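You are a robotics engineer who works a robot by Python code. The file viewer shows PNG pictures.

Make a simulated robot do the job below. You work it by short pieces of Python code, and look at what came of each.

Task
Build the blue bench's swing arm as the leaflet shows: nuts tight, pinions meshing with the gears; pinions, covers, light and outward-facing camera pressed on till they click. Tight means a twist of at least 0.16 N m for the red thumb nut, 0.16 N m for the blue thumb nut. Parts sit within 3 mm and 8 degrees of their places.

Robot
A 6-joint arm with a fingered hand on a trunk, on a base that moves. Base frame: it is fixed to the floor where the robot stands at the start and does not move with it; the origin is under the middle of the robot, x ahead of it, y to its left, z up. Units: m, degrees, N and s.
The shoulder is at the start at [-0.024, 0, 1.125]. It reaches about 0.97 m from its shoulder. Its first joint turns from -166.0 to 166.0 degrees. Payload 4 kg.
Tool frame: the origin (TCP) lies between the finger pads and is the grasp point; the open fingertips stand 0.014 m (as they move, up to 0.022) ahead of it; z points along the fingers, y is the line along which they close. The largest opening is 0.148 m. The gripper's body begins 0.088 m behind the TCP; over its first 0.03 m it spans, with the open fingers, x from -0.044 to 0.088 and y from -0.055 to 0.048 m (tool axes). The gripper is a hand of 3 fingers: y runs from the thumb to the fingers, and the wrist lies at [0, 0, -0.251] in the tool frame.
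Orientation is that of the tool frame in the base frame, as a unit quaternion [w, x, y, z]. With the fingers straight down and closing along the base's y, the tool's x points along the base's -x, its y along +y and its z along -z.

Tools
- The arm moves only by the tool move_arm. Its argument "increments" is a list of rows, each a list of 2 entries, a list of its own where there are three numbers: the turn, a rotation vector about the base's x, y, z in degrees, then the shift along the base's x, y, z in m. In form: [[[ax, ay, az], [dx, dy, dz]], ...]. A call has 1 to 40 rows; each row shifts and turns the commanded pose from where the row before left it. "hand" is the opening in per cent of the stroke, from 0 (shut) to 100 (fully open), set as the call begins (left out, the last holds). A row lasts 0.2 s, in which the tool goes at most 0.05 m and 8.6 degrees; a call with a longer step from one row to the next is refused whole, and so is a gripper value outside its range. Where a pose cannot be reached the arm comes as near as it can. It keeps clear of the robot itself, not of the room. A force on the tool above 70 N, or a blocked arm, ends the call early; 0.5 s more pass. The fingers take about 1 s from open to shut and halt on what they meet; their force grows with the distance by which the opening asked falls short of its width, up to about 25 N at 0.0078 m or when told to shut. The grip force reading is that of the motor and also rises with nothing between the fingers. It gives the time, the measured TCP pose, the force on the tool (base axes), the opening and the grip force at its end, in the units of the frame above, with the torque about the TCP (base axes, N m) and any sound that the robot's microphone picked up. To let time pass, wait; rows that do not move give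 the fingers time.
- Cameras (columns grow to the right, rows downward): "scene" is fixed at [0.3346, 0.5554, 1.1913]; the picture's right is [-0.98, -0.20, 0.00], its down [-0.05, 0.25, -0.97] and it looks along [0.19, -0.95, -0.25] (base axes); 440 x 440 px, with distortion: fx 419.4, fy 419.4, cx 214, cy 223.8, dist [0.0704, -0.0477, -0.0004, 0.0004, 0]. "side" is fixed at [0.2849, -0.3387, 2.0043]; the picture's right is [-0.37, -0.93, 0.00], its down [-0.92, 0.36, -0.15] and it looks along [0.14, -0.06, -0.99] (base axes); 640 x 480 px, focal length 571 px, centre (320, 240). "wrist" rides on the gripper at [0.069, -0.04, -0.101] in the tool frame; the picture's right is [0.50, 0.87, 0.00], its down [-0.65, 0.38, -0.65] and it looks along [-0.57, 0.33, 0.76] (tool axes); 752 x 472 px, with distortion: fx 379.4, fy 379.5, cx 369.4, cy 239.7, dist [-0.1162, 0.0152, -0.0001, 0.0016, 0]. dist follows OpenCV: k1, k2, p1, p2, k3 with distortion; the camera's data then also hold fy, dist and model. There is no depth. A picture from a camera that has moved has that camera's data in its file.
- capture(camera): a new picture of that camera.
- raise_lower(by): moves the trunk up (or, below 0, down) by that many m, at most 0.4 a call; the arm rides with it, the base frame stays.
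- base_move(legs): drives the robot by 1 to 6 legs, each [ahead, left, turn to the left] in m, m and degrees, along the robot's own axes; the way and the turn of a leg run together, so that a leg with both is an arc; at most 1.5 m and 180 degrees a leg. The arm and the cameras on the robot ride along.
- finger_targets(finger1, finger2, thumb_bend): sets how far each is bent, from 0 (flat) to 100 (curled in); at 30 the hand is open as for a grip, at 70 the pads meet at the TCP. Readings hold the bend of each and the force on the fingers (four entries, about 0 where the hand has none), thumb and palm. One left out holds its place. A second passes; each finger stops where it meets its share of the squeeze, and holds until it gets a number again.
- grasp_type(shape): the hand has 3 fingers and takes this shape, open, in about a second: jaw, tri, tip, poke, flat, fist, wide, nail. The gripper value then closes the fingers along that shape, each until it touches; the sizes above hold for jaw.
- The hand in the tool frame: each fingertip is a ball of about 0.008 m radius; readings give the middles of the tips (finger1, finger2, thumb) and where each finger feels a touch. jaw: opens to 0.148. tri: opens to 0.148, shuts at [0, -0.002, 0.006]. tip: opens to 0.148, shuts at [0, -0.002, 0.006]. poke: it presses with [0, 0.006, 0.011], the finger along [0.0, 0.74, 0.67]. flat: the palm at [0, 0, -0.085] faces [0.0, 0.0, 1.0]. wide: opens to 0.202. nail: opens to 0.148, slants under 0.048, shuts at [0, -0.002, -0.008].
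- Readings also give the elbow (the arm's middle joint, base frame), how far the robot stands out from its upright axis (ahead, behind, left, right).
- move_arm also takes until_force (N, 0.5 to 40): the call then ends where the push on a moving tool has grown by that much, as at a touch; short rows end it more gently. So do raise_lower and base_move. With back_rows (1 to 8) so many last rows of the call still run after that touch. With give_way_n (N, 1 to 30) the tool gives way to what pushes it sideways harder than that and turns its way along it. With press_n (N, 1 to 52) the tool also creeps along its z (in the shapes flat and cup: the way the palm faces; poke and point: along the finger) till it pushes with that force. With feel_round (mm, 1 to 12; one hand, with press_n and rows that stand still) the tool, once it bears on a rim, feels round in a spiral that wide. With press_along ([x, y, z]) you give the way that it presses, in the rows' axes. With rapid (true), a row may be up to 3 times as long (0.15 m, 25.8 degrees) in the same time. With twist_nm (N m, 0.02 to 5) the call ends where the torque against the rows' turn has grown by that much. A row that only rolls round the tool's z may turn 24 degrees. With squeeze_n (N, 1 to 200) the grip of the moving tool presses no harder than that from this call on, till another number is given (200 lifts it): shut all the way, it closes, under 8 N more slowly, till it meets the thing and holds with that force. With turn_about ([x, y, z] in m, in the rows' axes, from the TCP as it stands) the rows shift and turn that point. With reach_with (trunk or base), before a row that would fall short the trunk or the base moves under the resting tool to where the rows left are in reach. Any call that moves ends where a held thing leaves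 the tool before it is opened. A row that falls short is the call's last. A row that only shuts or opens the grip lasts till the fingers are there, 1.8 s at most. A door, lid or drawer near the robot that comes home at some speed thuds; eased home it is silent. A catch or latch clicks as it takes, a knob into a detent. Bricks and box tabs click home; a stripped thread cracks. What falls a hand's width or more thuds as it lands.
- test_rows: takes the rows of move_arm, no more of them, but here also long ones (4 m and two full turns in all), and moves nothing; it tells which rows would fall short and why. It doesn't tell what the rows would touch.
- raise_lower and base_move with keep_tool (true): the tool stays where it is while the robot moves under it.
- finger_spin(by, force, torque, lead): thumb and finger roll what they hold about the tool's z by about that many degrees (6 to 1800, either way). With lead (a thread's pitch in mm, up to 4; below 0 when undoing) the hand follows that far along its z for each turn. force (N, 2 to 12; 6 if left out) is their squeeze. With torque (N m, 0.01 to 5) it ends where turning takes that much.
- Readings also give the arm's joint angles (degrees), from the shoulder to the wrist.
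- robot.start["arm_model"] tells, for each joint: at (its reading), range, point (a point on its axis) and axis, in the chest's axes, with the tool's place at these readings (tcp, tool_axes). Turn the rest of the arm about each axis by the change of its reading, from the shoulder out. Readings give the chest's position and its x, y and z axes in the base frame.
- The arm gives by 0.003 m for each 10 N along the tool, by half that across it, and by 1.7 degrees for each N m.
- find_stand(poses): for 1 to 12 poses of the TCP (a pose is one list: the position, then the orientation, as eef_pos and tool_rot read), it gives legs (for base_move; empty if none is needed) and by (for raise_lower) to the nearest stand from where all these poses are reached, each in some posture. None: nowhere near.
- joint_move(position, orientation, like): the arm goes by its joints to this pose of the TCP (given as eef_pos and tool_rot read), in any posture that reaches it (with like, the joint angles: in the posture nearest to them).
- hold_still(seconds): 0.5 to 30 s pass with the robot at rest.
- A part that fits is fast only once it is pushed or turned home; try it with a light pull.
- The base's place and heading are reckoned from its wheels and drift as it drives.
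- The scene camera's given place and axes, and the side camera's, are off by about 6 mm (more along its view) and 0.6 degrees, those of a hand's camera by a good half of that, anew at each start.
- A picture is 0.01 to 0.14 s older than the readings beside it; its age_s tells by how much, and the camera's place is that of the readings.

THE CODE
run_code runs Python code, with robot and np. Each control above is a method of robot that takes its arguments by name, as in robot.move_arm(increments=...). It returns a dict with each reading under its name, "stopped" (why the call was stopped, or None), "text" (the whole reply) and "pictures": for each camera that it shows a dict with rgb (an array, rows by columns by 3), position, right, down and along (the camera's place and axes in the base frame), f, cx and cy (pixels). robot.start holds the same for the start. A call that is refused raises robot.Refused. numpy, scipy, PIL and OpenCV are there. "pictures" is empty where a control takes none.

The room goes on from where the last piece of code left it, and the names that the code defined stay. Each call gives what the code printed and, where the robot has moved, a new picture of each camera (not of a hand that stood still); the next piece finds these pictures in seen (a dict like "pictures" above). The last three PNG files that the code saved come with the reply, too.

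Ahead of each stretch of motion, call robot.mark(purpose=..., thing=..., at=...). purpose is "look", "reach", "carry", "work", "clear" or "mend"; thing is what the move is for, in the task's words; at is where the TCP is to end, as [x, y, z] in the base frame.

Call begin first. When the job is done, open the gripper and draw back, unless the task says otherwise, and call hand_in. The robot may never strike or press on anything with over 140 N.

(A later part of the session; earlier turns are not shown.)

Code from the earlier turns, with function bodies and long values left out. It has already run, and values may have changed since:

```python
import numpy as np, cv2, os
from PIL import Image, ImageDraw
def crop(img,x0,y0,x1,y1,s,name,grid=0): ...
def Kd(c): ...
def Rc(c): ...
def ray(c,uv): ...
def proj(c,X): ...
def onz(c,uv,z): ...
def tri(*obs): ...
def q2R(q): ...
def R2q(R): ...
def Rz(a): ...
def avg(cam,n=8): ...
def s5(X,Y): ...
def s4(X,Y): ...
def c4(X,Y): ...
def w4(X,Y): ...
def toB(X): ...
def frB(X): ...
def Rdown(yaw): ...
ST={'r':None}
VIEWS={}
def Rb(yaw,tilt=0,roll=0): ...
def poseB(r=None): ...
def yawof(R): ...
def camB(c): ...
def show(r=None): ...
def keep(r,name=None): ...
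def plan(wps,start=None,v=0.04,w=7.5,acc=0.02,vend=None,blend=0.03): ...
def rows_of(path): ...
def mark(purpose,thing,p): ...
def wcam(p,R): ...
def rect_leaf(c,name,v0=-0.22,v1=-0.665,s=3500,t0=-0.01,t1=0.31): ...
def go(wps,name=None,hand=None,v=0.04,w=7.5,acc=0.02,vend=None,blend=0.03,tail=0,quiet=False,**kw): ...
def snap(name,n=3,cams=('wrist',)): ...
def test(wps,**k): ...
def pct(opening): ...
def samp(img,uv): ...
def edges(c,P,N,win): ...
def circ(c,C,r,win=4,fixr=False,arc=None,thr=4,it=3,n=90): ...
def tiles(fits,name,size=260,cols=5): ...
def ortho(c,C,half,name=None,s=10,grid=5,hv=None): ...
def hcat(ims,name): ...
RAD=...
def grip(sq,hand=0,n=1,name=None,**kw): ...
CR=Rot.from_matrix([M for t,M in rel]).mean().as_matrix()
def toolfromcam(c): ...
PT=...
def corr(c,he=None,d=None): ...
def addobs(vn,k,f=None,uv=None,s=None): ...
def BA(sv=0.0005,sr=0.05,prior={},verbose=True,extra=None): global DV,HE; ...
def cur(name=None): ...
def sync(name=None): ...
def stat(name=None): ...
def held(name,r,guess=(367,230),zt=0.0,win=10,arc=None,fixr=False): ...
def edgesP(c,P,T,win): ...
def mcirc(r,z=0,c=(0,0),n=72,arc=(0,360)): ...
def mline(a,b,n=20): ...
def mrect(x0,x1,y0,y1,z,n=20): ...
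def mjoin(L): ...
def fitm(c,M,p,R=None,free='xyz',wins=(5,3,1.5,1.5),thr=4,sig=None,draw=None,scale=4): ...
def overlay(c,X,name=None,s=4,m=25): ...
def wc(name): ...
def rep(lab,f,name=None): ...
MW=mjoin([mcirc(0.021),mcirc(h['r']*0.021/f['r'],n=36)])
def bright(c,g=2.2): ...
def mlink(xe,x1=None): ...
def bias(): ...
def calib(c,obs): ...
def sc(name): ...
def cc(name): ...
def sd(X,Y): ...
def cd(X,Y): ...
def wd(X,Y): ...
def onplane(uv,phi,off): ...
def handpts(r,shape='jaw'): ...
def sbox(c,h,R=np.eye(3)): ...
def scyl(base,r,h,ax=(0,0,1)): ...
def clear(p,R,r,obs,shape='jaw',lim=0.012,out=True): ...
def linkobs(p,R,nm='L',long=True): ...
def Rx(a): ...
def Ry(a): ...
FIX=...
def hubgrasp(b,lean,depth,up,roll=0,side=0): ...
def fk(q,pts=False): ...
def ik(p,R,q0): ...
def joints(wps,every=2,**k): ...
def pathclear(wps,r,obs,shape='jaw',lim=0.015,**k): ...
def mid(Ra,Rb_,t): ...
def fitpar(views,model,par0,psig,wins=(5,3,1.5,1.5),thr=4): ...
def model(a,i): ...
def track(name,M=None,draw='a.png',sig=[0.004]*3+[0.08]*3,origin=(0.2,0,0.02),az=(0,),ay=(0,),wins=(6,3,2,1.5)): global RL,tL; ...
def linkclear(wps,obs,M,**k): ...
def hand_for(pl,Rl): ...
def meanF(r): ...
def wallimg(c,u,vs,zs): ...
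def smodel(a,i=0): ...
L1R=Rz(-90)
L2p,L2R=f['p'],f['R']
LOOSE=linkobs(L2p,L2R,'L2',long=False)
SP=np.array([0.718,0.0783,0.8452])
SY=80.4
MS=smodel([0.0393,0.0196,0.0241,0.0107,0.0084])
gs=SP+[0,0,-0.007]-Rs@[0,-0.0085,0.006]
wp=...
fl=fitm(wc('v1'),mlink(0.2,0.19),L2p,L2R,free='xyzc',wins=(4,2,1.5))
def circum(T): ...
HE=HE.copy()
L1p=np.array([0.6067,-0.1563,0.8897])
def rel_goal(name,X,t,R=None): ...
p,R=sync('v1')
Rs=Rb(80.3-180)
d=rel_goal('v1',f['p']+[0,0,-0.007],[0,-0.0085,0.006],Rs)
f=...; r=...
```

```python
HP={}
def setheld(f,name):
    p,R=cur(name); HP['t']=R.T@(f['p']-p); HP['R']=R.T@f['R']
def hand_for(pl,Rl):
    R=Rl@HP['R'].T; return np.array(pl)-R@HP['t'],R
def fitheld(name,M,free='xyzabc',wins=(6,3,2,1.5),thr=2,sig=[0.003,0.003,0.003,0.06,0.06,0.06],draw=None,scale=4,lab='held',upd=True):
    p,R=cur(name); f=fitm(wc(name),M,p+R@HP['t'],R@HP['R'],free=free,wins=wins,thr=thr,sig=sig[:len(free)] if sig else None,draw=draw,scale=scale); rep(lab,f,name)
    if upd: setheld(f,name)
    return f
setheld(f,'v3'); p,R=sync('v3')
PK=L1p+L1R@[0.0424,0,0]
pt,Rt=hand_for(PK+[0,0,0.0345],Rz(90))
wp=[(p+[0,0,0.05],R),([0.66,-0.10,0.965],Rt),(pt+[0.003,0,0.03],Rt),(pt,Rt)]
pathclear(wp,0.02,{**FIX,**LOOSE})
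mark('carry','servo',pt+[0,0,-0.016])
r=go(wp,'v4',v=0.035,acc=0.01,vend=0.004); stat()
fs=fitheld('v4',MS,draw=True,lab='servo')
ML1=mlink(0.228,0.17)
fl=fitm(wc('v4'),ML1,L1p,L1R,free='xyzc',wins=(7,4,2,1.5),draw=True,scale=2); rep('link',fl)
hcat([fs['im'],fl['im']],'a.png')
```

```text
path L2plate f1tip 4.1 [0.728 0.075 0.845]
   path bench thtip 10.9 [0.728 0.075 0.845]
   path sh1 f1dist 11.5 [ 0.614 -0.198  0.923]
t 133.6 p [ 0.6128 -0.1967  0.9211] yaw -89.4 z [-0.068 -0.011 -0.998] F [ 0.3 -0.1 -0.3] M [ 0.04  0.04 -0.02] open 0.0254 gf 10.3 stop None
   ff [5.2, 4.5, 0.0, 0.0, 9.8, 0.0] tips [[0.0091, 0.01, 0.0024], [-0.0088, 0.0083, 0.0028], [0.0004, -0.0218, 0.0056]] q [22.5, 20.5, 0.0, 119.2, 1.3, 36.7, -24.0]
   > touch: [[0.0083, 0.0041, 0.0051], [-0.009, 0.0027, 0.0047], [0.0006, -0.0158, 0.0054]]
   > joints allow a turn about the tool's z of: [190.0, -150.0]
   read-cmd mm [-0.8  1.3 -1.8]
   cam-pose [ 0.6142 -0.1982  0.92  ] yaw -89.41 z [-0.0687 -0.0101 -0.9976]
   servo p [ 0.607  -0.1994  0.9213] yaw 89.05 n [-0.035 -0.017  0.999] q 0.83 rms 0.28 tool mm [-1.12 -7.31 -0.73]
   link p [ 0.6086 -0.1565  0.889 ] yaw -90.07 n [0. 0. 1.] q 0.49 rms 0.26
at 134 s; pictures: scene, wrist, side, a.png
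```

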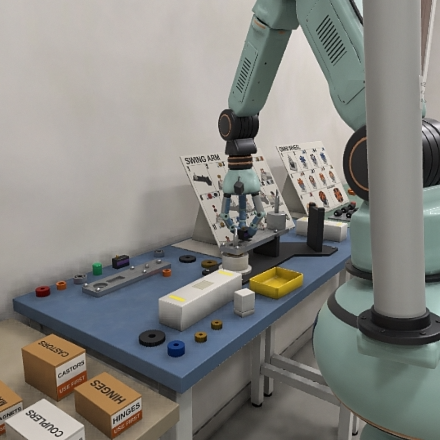

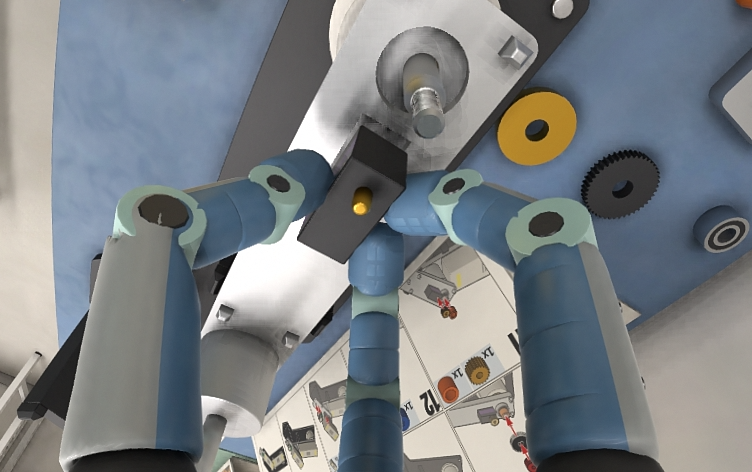

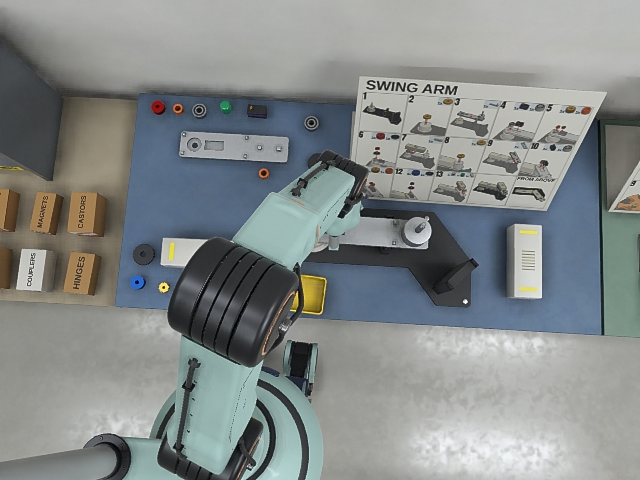

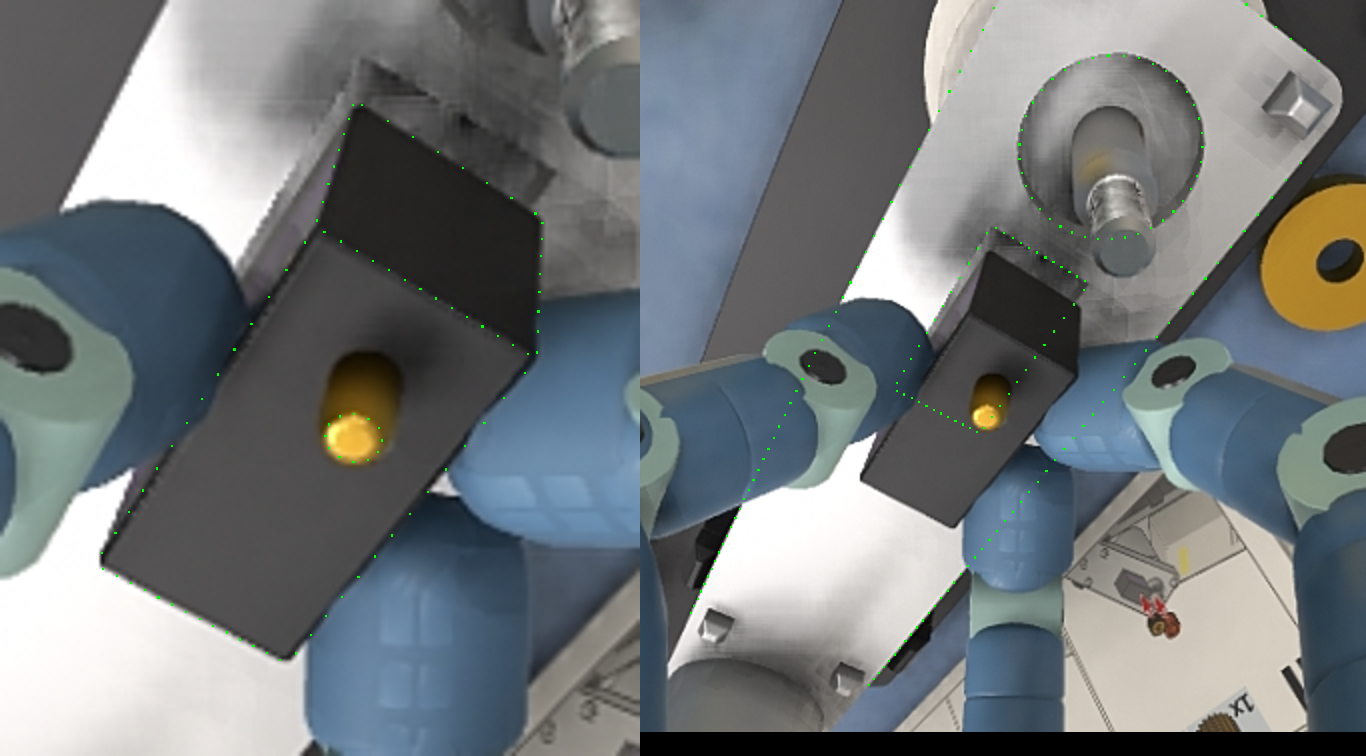

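```python
def step_to(name,pl,Rl):
    "relative move that takes the held part to (pl,Rl) as seen in that picture; returns the new commanded pose"
    p0,R0=cur(name); p1,R1=hand_for(pl,Rl); pc,Rc_=ST['cmd']
    return pc+(p1-p0),(R1@R0.T)@Rc_
def yawR(R): return np.degrees(np.arctan2(R[1,0],R[0,0]))
pk=fl['p']+fl['R']@[0.0424,0,0]
tg=step_to('v4',pk+[0,0,0.0265],Rz(yawR(fl['R'])+180))
r=go([tg],'v5',v=0.003,w=0.8,acc=0.002,vend=0.0015); stat()
fs=fitheld('v5',MS,draw=True,lab='servo',scale=5)
fl=fitm(wc('v5'),ML1,fl['p'],fl['R'],free='xyzc',wins=(4,2,1.5),draw=True,scale=2); rep('link',fl)
pk=fl['p']+fl['R']@[0.0424,0,0]; print('bottom - pocket mm',(fs['p']-fs['R'][:,2]*0.0245-pk)*1000)
hcat([fs['im'],fl['im']],'a.png')
```

```text
t 135.0 p [ 0.6134 -0.1984  0.9161] yaw -88.9 z [-0.097 -0.034 -0.995] F [ 0.8  0.4 -0.9] M [-0.01 -0.   -0.01] open 0.0254 gf 9.8 stop None
   ff [5.3, 4.7, 0.0, 0.1, 10.1, 0.0] tips [[0.0091, 0.01, 0.0024], [-0.0088, 0.0083, 0.0028], [0.0004, -0.0218, 0.0056]] q [21.3, 21.9, 0.0, 118.2, -1.6, 37.3, -21.1]
   > touch: [[0.0092, 0.0044, 0.006], [-0.0086, 0.0035, 0.0055], [0.0004, -0.0162, 0.0048]]
   > joints allow a turn about the tool's z of: [190.0, -150.0]
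   read-cmd mm [-1.7 -1.  -0.7]
   cam-pose [ 0.6151 -0.1976  0.9143] yaw -88.82 z [-0.0953 -0.0327 -0.9949]
   servo p [ 0.6078 -0.1987  0.9157] yaw 90.41 n [-0.01   0.015  1.   ] q 0.80 rms 0.27 tool mm [-0.94 -7.39 -0.69]
   link p [ 0.6079 -0.1559  0.8897] yaw -90.01 n [0. 0. 1.] q 0.50 rms 0.27
bottom - pocket mm [ 0.2322 -0.6923  1.498 ]
at 135 s; pictures: scene, wrist, side, a.png
```

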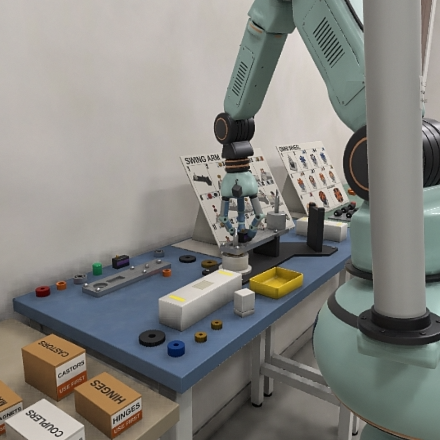

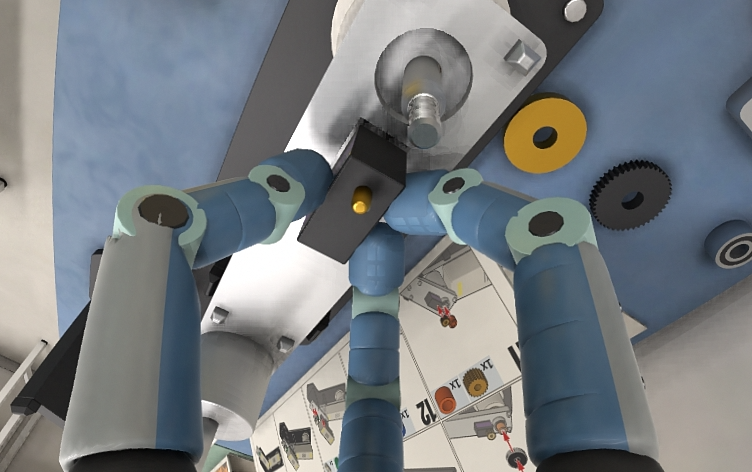

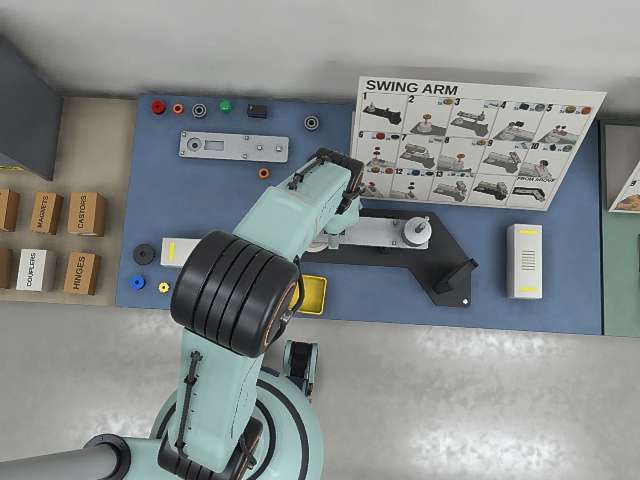

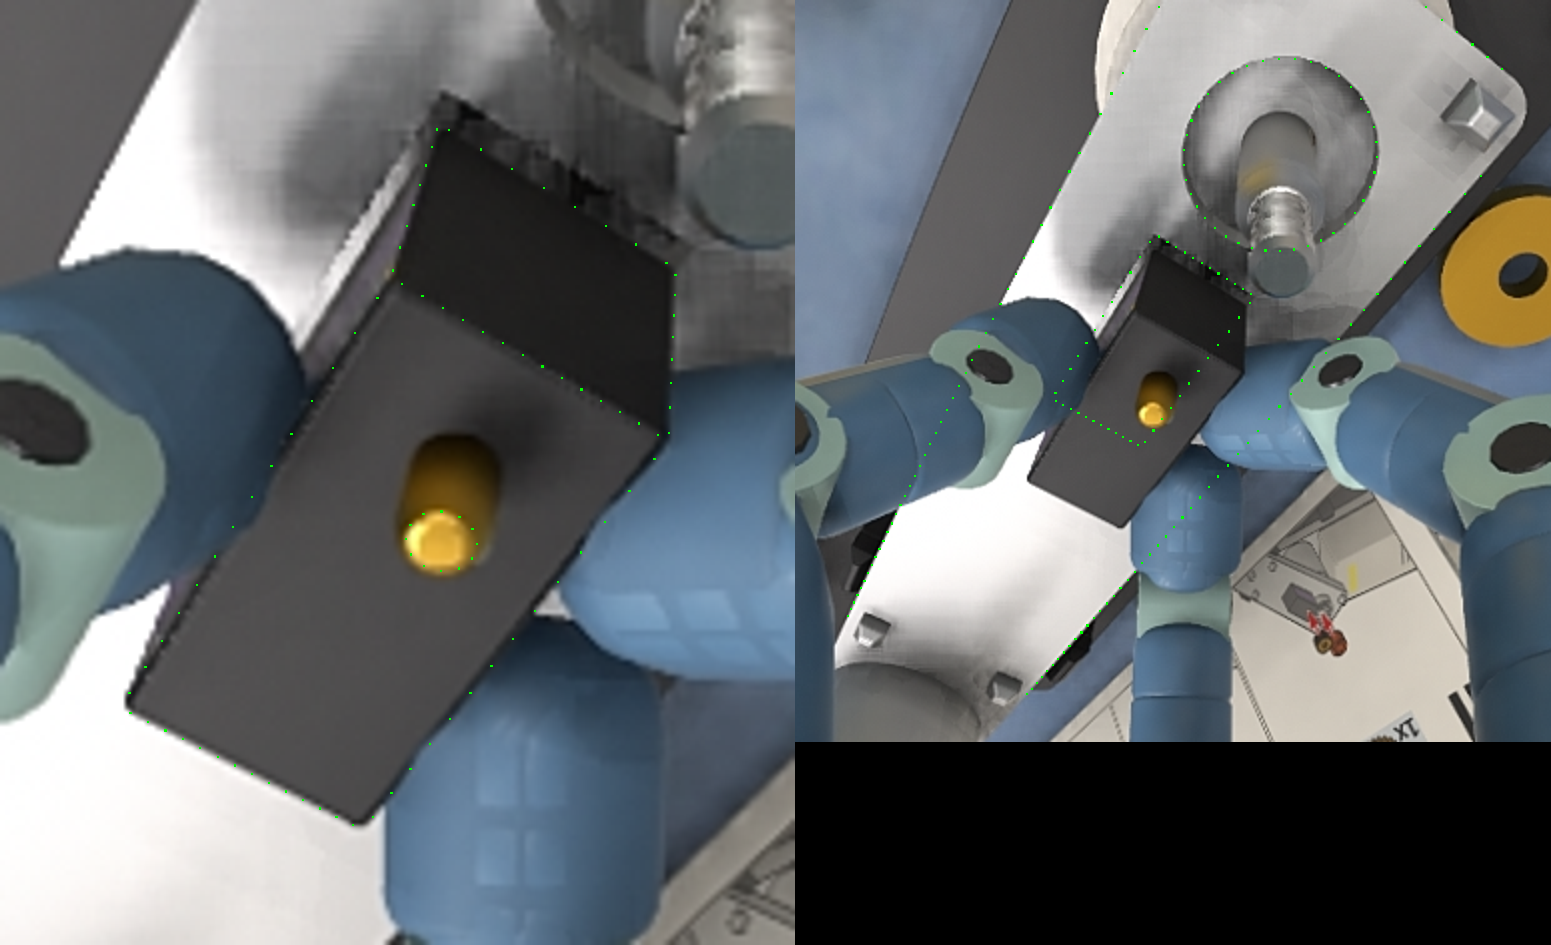

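```python
p,R=ST['cmd']
r=go([(p+[-0.0002,0.0007,-0.0005],R),(p+[-0.0002,0.0007,-0.0095],R)],'v6',v=0.0012,acc=0.0012,vend=0.001,blend=0.0003,until_force=4); stat()
fs=fitheld('v6',MS,draw=True,lab='servo',scale=5)
fl=fitm(wc('v6'),ML1,fl['p'],fl['R'],free='xyzc',wins=(4,2,1.5),draw=True,scale=2); rep('link',fl)
pk=fl['p']+fl['R']@[0.0424,0,0]; print('bottom - pocket mm',(fs['p']-fs['R'][:,2]*0.0245-pk)*1000)
hcat([fs['im'],fl['im']],'a.png')
```

```text
t 137.4 p [ 0.614  -0.197   0.9077] yaw -88.8 z [-0.095 -0.032 -0.995] F [-0.7  0.2  1.8] M [ 0.04  0.02 -0.03] open 0.0246 gf 10.2 stop stopped in row 9: the force on the tool changed by as much as was asked; the commanded pose now lies on the row's line, as far along as the tool got
   ff [6.4, 4.6, 0.1, 0.0, 11.0, 0.1] tips [[0.0093, 0.0094, 0.0027], [-0.0097, 0.0091, 0.0029], [0.0004, -0.0218, 0.0056]] q [21.1, 22.7, 0.0, 118.4, -1.6, 36.3, -20.8]
   > touch: [[0.0087, 0.003, 0.0061], [-0.0107, 0.0035, 0.0052], [-0.0003, -0.0178, 0.0066]]
   > joints allow a turn about the tool's z of: [190.0, -150.0]
   > stopped in row 9: the force on the tool changed by as much as was asked; the commanded pose now lies on the row's line, as far along as the tool got
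   read-cmd mm [0. 0. 0.]
   cam-pose [ 0.6145 -0.1953  0.9091] yaw -88.82 z [-0.0961 -0.0316 -0.9949]
   servo p [ 0.6079 -0.1998  0.9057] yaw 90.32 n [0.005 0.06  0.998] q 0.71 rms 0.27 tool mm [-4.17 -6.32  4.07]
   link p [ 0.6069 -0.1549  0.8916] yaw -90.04 n [0. 0. 1.] q 0.46 rms 0.24
bottom - pocket mm [  0.8533  -3.8746 -10.3088]
at 137 s; pictures: scene, wrist, side, a.png
```

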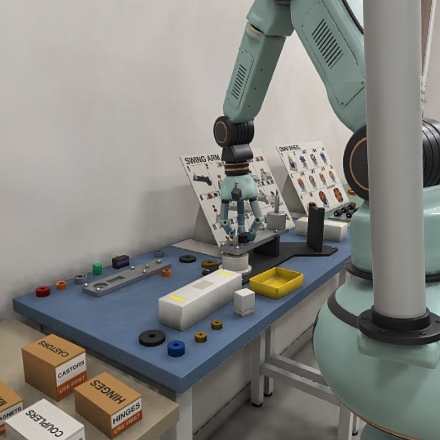

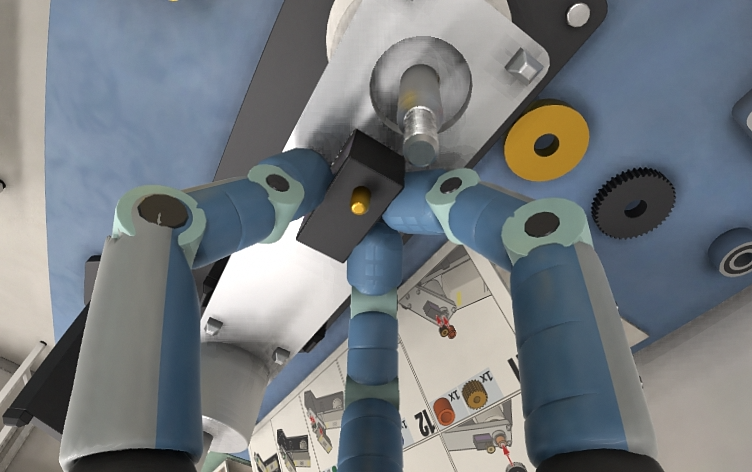

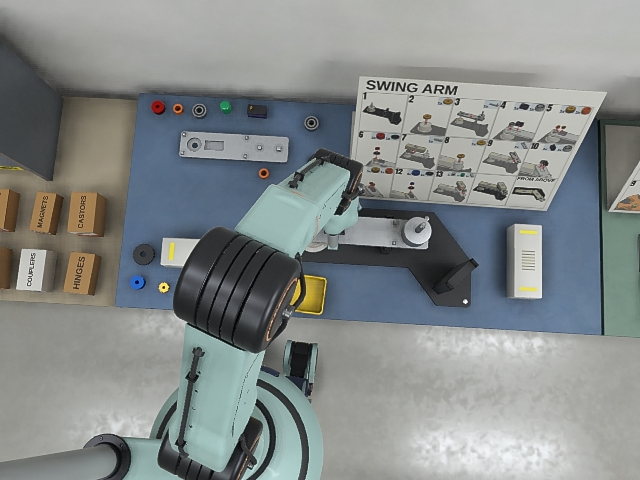

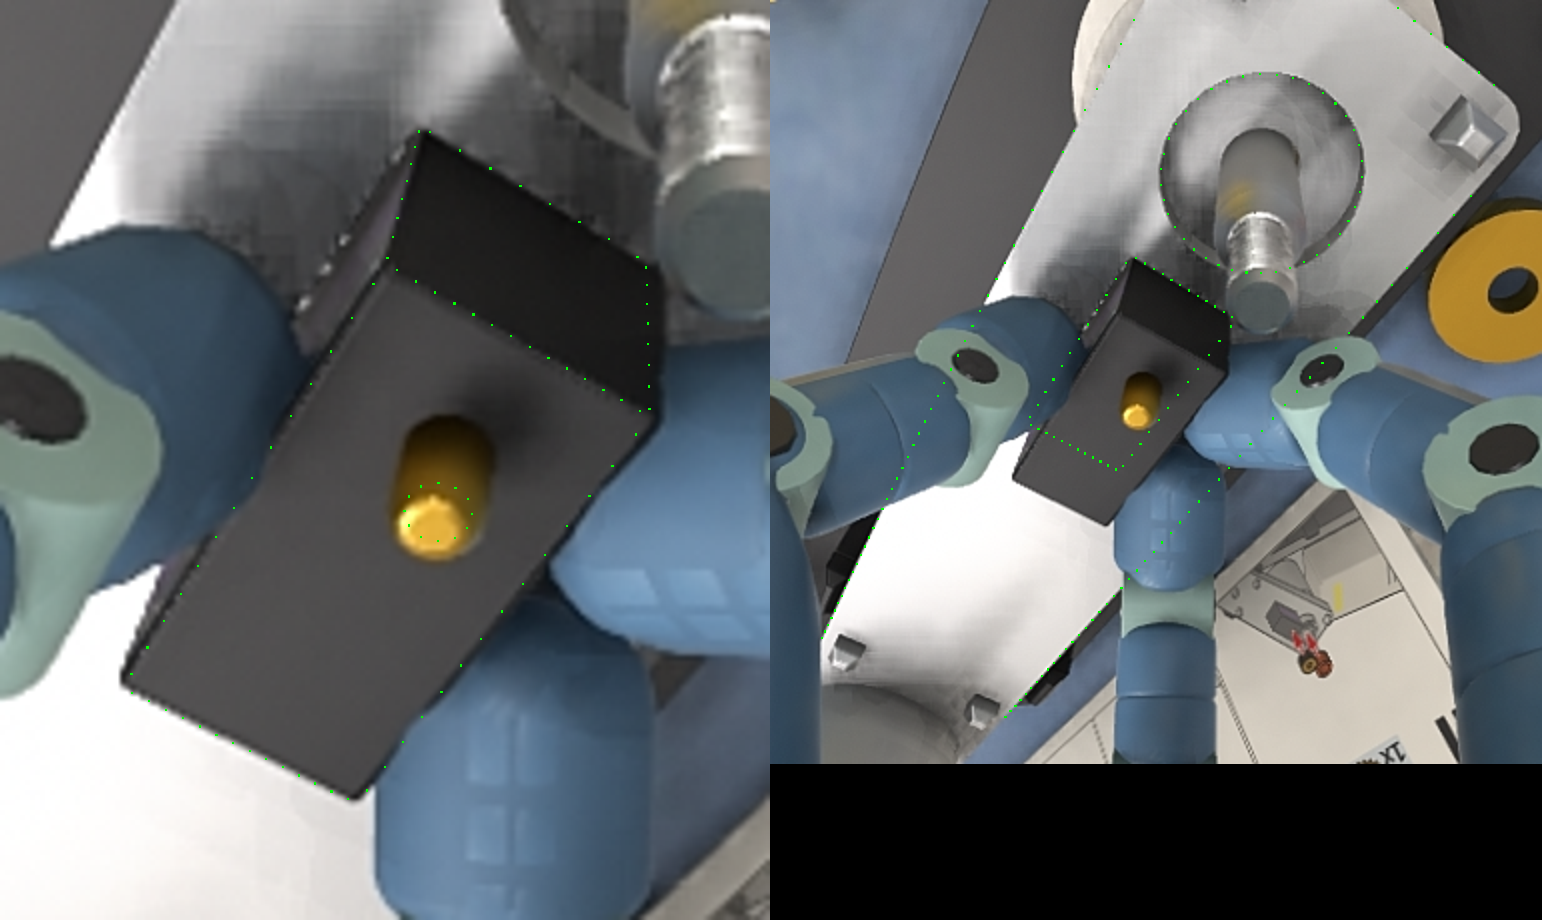

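```python
import inspect,os,glob
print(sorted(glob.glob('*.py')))
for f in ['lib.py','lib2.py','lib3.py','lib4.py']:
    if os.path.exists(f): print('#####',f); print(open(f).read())
```

```text
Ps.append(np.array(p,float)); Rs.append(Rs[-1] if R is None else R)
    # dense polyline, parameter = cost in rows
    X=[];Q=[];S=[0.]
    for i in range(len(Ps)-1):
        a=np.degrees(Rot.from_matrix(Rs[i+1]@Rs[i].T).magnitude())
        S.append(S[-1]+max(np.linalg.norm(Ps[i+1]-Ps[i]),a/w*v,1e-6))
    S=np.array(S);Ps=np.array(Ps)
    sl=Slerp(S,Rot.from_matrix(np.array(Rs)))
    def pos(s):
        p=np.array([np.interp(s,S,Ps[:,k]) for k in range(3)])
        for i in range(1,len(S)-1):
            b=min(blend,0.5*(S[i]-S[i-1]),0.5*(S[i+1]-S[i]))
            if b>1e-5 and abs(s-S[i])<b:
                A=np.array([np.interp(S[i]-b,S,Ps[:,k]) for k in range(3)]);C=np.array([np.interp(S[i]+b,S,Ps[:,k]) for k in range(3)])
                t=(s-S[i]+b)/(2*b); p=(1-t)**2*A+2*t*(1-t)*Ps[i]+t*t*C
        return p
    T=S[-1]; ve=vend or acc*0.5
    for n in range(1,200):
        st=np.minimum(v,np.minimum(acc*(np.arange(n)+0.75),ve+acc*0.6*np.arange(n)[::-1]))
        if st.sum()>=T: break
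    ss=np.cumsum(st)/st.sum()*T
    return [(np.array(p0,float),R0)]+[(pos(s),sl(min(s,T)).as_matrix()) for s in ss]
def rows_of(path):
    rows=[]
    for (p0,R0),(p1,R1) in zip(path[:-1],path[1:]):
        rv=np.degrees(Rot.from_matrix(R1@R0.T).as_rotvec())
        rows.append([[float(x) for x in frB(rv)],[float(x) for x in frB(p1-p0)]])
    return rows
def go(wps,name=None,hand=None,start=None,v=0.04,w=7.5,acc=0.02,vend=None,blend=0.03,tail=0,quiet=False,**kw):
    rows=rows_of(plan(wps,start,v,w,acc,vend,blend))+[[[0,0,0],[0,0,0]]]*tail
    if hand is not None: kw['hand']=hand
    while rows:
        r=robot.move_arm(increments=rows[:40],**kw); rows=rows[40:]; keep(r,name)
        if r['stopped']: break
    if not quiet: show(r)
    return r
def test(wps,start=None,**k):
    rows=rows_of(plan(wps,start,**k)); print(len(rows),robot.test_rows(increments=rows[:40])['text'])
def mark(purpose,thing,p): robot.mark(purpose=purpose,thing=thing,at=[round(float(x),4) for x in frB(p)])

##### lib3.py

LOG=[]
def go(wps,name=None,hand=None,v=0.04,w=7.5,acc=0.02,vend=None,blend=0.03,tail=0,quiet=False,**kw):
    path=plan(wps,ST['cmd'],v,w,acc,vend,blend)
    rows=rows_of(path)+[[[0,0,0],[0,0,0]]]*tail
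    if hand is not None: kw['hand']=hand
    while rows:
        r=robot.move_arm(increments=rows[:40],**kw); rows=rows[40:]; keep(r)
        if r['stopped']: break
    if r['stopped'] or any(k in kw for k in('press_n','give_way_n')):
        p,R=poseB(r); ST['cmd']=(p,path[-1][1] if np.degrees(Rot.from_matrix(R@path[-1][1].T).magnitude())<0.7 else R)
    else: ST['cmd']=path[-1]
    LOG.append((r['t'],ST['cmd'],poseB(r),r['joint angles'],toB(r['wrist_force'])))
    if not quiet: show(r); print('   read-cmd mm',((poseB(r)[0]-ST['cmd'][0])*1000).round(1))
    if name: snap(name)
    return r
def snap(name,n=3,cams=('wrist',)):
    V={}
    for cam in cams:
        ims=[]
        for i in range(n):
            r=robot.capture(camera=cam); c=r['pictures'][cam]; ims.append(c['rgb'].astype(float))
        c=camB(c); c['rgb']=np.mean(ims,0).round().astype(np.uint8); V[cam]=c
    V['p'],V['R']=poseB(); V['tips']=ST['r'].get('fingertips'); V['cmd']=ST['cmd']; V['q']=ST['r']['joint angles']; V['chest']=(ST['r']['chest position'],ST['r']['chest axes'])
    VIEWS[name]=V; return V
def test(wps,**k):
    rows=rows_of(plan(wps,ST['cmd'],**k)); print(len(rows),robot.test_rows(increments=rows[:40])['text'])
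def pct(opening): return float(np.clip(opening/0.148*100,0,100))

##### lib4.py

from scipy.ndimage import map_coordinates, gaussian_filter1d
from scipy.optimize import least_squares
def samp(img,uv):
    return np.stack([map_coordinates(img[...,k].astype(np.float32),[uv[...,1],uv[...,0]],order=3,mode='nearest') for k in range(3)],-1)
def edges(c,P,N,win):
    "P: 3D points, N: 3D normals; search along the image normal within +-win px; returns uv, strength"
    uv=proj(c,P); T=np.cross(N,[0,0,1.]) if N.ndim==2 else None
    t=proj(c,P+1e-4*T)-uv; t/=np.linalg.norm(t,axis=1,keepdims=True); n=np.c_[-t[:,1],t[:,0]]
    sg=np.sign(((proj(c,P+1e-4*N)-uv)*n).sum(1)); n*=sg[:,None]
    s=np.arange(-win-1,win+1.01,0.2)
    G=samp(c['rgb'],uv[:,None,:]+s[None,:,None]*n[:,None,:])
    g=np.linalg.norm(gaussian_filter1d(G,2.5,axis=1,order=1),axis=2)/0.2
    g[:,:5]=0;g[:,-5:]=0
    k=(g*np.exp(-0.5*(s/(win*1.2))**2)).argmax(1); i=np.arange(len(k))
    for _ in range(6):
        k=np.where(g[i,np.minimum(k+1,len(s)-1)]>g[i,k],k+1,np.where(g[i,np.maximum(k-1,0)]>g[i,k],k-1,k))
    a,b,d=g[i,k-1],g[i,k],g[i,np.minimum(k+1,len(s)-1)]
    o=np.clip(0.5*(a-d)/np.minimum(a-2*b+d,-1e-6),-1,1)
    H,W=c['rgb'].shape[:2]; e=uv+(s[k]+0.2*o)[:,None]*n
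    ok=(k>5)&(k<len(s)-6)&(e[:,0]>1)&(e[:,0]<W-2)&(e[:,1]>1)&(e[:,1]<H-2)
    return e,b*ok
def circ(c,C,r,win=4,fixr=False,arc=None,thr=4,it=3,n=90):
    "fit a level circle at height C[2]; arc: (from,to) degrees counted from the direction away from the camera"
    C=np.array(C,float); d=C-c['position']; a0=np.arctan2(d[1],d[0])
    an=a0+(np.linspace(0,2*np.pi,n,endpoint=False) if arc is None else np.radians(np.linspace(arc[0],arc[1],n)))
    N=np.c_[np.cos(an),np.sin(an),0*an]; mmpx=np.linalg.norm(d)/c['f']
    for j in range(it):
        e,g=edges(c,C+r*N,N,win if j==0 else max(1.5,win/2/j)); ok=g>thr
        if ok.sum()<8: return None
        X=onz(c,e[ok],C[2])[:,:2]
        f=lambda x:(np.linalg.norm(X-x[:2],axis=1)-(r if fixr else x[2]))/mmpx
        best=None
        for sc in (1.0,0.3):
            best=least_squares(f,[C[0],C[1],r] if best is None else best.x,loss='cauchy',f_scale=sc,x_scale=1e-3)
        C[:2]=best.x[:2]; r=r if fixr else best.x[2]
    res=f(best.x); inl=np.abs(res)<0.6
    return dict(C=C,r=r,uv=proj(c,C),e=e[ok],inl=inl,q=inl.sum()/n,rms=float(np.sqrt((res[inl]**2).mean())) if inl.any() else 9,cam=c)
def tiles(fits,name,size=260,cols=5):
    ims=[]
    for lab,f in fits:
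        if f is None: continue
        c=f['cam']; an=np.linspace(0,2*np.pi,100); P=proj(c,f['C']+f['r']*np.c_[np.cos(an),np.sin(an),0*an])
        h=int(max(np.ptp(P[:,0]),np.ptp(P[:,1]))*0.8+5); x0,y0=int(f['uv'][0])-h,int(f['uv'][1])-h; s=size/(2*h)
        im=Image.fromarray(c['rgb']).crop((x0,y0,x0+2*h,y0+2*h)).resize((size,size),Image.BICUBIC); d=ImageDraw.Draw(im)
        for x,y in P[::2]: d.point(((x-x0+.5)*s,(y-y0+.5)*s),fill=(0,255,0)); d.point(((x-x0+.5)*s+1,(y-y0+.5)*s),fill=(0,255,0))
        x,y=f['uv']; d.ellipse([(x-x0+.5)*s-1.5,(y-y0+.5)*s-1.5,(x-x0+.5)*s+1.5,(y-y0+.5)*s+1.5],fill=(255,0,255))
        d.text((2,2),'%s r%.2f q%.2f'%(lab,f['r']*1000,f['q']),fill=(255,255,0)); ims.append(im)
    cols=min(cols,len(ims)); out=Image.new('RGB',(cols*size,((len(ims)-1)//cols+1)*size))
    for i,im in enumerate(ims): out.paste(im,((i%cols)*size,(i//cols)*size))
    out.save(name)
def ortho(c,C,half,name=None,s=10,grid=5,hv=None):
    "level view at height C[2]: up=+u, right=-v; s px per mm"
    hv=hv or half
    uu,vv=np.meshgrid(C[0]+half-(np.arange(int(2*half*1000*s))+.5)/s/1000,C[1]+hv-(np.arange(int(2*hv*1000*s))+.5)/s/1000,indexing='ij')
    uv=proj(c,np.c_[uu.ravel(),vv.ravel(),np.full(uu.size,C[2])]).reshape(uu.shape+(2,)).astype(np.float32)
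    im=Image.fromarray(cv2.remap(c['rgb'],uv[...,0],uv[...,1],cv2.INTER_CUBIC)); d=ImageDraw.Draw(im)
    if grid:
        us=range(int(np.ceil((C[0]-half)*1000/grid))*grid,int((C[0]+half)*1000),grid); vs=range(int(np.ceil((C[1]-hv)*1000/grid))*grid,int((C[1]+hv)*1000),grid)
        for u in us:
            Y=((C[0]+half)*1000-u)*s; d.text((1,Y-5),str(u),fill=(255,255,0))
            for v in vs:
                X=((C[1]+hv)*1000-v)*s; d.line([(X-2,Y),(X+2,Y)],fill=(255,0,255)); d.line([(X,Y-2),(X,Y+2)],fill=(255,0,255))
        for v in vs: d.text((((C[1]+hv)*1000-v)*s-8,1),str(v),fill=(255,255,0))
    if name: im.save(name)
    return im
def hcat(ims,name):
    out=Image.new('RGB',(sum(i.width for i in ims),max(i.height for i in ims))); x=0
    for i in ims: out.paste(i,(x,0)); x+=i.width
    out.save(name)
at 137 s; pictures: none, as the robot has not moved
```

```python
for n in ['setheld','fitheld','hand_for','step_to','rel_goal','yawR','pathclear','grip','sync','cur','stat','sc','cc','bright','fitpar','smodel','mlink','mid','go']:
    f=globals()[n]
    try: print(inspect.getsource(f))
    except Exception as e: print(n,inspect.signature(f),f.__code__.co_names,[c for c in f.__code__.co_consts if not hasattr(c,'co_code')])
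print(FIX.keys(),LOOSE.keys()); print({k:v.round(4) for k,v in PT.items()}); print({k:round(v,4) for k,v in RAD.items()})
snap('v6',3,('wrist','side','scene'))
Image.fromarray(VIEWS['v6']['wrist']['rgb']).resize((1504,944),Image.BICUBIC).save('a.png')
Image.fromarray(VIEWS['v6']['side']['rgb']).resize((1280,960),Image.BICUBIC).save('b.png')
Image.fromarray(VIEWS['v6']['scene']['rgb']).resize((1100,1100),Image.BICUBIC).save('c.png')
```

```text
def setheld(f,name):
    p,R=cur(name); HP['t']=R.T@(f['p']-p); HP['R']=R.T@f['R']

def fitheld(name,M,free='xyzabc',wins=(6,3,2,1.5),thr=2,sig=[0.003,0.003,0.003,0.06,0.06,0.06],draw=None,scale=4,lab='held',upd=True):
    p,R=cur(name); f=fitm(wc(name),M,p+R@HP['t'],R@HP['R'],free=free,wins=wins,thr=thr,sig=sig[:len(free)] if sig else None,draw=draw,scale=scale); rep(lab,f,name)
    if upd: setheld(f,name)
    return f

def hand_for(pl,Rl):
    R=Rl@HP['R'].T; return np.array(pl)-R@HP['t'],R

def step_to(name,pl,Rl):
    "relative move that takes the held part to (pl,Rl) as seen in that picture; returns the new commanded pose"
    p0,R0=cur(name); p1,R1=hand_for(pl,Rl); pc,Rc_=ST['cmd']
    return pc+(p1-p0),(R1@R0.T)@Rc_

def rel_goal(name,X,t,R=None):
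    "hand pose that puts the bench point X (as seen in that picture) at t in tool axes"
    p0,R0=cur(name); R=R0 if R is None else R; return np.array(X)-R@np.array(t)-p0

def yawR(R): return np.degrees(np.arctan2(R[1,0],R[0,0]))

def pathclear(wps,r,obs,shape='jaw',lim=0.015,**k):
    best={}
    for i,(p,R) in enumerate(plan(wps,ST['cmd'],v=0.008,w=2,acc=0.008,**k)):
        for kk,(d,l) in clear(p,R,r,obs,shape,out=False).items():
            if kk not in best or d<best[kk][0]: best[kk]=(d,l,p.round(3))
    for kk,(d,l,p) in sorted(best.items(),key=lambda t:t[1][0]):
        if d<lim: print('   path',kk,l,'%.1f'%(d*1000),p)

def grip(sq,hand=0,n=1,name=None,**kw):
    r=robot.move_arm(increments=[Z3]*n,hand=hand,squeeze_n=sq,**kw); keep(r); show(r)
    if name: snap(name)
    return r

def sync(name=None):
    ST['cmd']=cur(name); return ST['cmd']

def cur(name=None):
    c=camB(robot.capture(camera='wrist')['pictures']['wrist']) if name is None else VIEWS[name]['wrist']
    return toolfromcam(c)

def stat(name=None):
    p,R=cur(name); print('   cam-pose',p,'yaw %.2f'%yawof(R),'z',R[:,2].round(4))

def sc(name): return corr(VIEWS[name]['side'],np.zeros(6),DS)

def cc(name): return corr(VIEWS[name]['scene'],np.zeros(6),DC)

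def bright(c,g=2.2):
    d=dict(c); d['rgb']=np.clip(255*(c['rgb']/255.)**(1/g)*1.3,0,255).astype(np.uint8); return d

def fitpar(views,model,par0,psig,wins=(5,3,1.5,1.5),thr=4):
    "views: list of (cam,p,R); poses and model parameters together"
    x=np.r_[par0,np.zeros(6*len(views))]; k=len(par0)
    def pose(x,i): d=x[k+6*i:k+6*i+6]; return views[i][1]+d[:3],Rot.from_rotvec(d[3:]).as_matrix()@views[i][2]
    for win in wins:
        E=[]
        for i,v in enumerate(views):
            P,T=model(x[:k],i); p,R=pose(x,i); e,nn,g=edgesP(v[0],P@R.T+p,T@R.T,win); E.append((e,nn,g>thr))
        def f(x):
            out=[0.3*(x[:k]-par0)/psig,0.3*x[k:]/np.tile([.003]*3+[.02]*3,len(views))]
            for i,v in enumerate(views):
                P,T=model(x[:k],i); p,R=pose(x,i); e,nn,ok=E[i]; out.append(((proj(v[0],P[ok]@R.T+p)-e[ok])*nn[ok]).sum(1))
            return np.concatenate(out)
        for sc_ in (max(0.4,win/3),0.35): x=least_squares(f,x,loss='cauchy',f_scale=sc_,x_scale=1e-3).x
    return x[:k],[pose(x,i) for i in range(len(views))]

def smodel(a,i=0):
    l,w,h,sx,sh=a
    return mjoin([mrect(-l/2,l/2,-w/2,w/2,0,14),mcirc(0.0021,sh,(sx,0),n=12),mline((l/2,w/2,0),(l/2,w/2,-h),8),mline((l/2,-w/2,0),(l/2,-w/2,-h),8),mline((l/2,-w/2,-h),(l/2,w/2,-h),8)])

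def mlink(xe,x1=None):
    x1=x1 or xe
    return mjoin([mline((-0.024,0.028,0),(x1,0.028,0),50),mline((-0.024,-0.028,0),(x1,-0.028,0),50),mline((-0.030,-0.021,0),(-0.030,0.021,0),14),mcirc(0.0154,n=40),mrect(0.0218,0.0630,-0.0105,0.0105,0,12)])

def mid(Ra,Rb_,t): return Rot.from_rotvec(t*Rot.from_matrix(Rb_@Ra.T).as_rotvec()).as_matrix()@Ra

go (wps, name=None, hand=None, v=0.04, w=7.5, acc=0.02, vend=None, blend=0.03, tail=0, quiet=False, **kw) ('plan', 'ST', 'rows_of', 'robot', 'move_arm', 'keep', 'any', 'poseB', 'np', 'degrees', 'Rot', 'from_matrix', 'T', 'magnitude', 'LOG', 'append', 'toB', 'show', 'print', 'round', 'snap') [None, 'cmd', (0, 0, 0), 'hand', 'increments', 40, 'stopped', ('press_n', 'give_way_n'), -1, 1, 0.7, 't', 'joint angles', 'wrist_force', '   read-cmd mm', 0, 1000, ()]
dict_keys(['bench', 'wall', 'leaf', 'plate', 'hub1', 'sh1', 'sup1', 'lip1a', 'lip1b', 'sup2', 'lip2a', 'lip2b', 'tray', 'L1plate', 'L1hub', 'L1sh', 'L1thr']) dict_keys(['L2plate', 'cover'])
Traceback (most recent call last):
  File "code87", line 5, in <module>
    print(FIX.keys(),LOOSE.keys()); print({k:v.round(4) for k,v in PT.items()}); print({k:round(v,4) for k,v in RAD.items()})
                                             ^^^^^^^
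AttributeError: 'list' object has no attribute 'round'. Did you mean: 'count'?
at 137 s; pictures: none, as the robot has not moved
```

```python
print({k:np.round(v,4) for k,v in PT.items()}); print({k:round(v,4) for k,v in RAD.items()})
snap('v6',3,('wrist','side','scene'))
Image.fromarray(VIEWS['v6']['wrist']['rgb']).resize((1504,944),Image.BICUBIC).save('a.png')
Image.fromarray(VIEWS['v6']['side']['rgb']).resize((1280,960),Image.BICUBIC).save('b.png')
Image.fromarray(VIEWS['v6']['scene']['rgb']).resize((1100,1100),Image.BICUBIC).save('c.png')
print(HP, MS[0].shape, MS[0][[0,13,14,56,70,80,90]])
```

```text
{'wash1': array([0.7943, 0.1909, 0.828 ]), 'wash2': array([0.7231, 0.1935, 0.8278]), 'washD': array([ 0.6866, -0.1568,  0.8286]), 'red': array([0.8582, 0.1982, 0.833 ]), 'sp1': array([0.8576, 0.1547, 0.8311]), 'sp2': array([ 0.7267, -0.0419,  0.8308]), 'hub1': array([ 0.607 , -0.1553,  0.8675]), 'brg1': array([0.856 , 0.1075, 0.8325]), 'brg2': array([ 0.841 , -0.1353,  0.8325])}
{'wash1': np.float64(0.021), 'wash2': np.float64(0.021), 'red': np.float64(0.0136), 'blue': 0.014, 'gearB': 0.022, 'gearA': 0.022, 'sp1': np.float64(0.01), 'sp2': np.float64(0.0101), 'brg1': 0.0142, 'brg2': 0.0142, 'pin1': 0.01, 'pin2': 0.01, 'hub1': np.float64(0.0317), 'washD': np.float64(0.021)}
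{'t': array([-0.0042, -0.0063,  0.0041]), 'R': array([[ 0.9994,  0.0179,  0.0305],
       [ 0.0206, -0.9957, -0.0899],
       [ 0.0287,  0.0905, -0.9955]])} (92, 3) [[-0.0181 -0.0098  0.    ]
 [ 0.0181 -0.0098  0.    ]
 [ 0.0197 -0.009   0.    ]
 [ 0.0128  0.      0.0084]
 [ 0.0197  0.0098 -0.0073]
 [ 0.0197 -0.0098 -0.0136]
 [ 0.0197  0.0064 -0.0241]]
at 137 s; pictures: a.png, b.png, c.png
```

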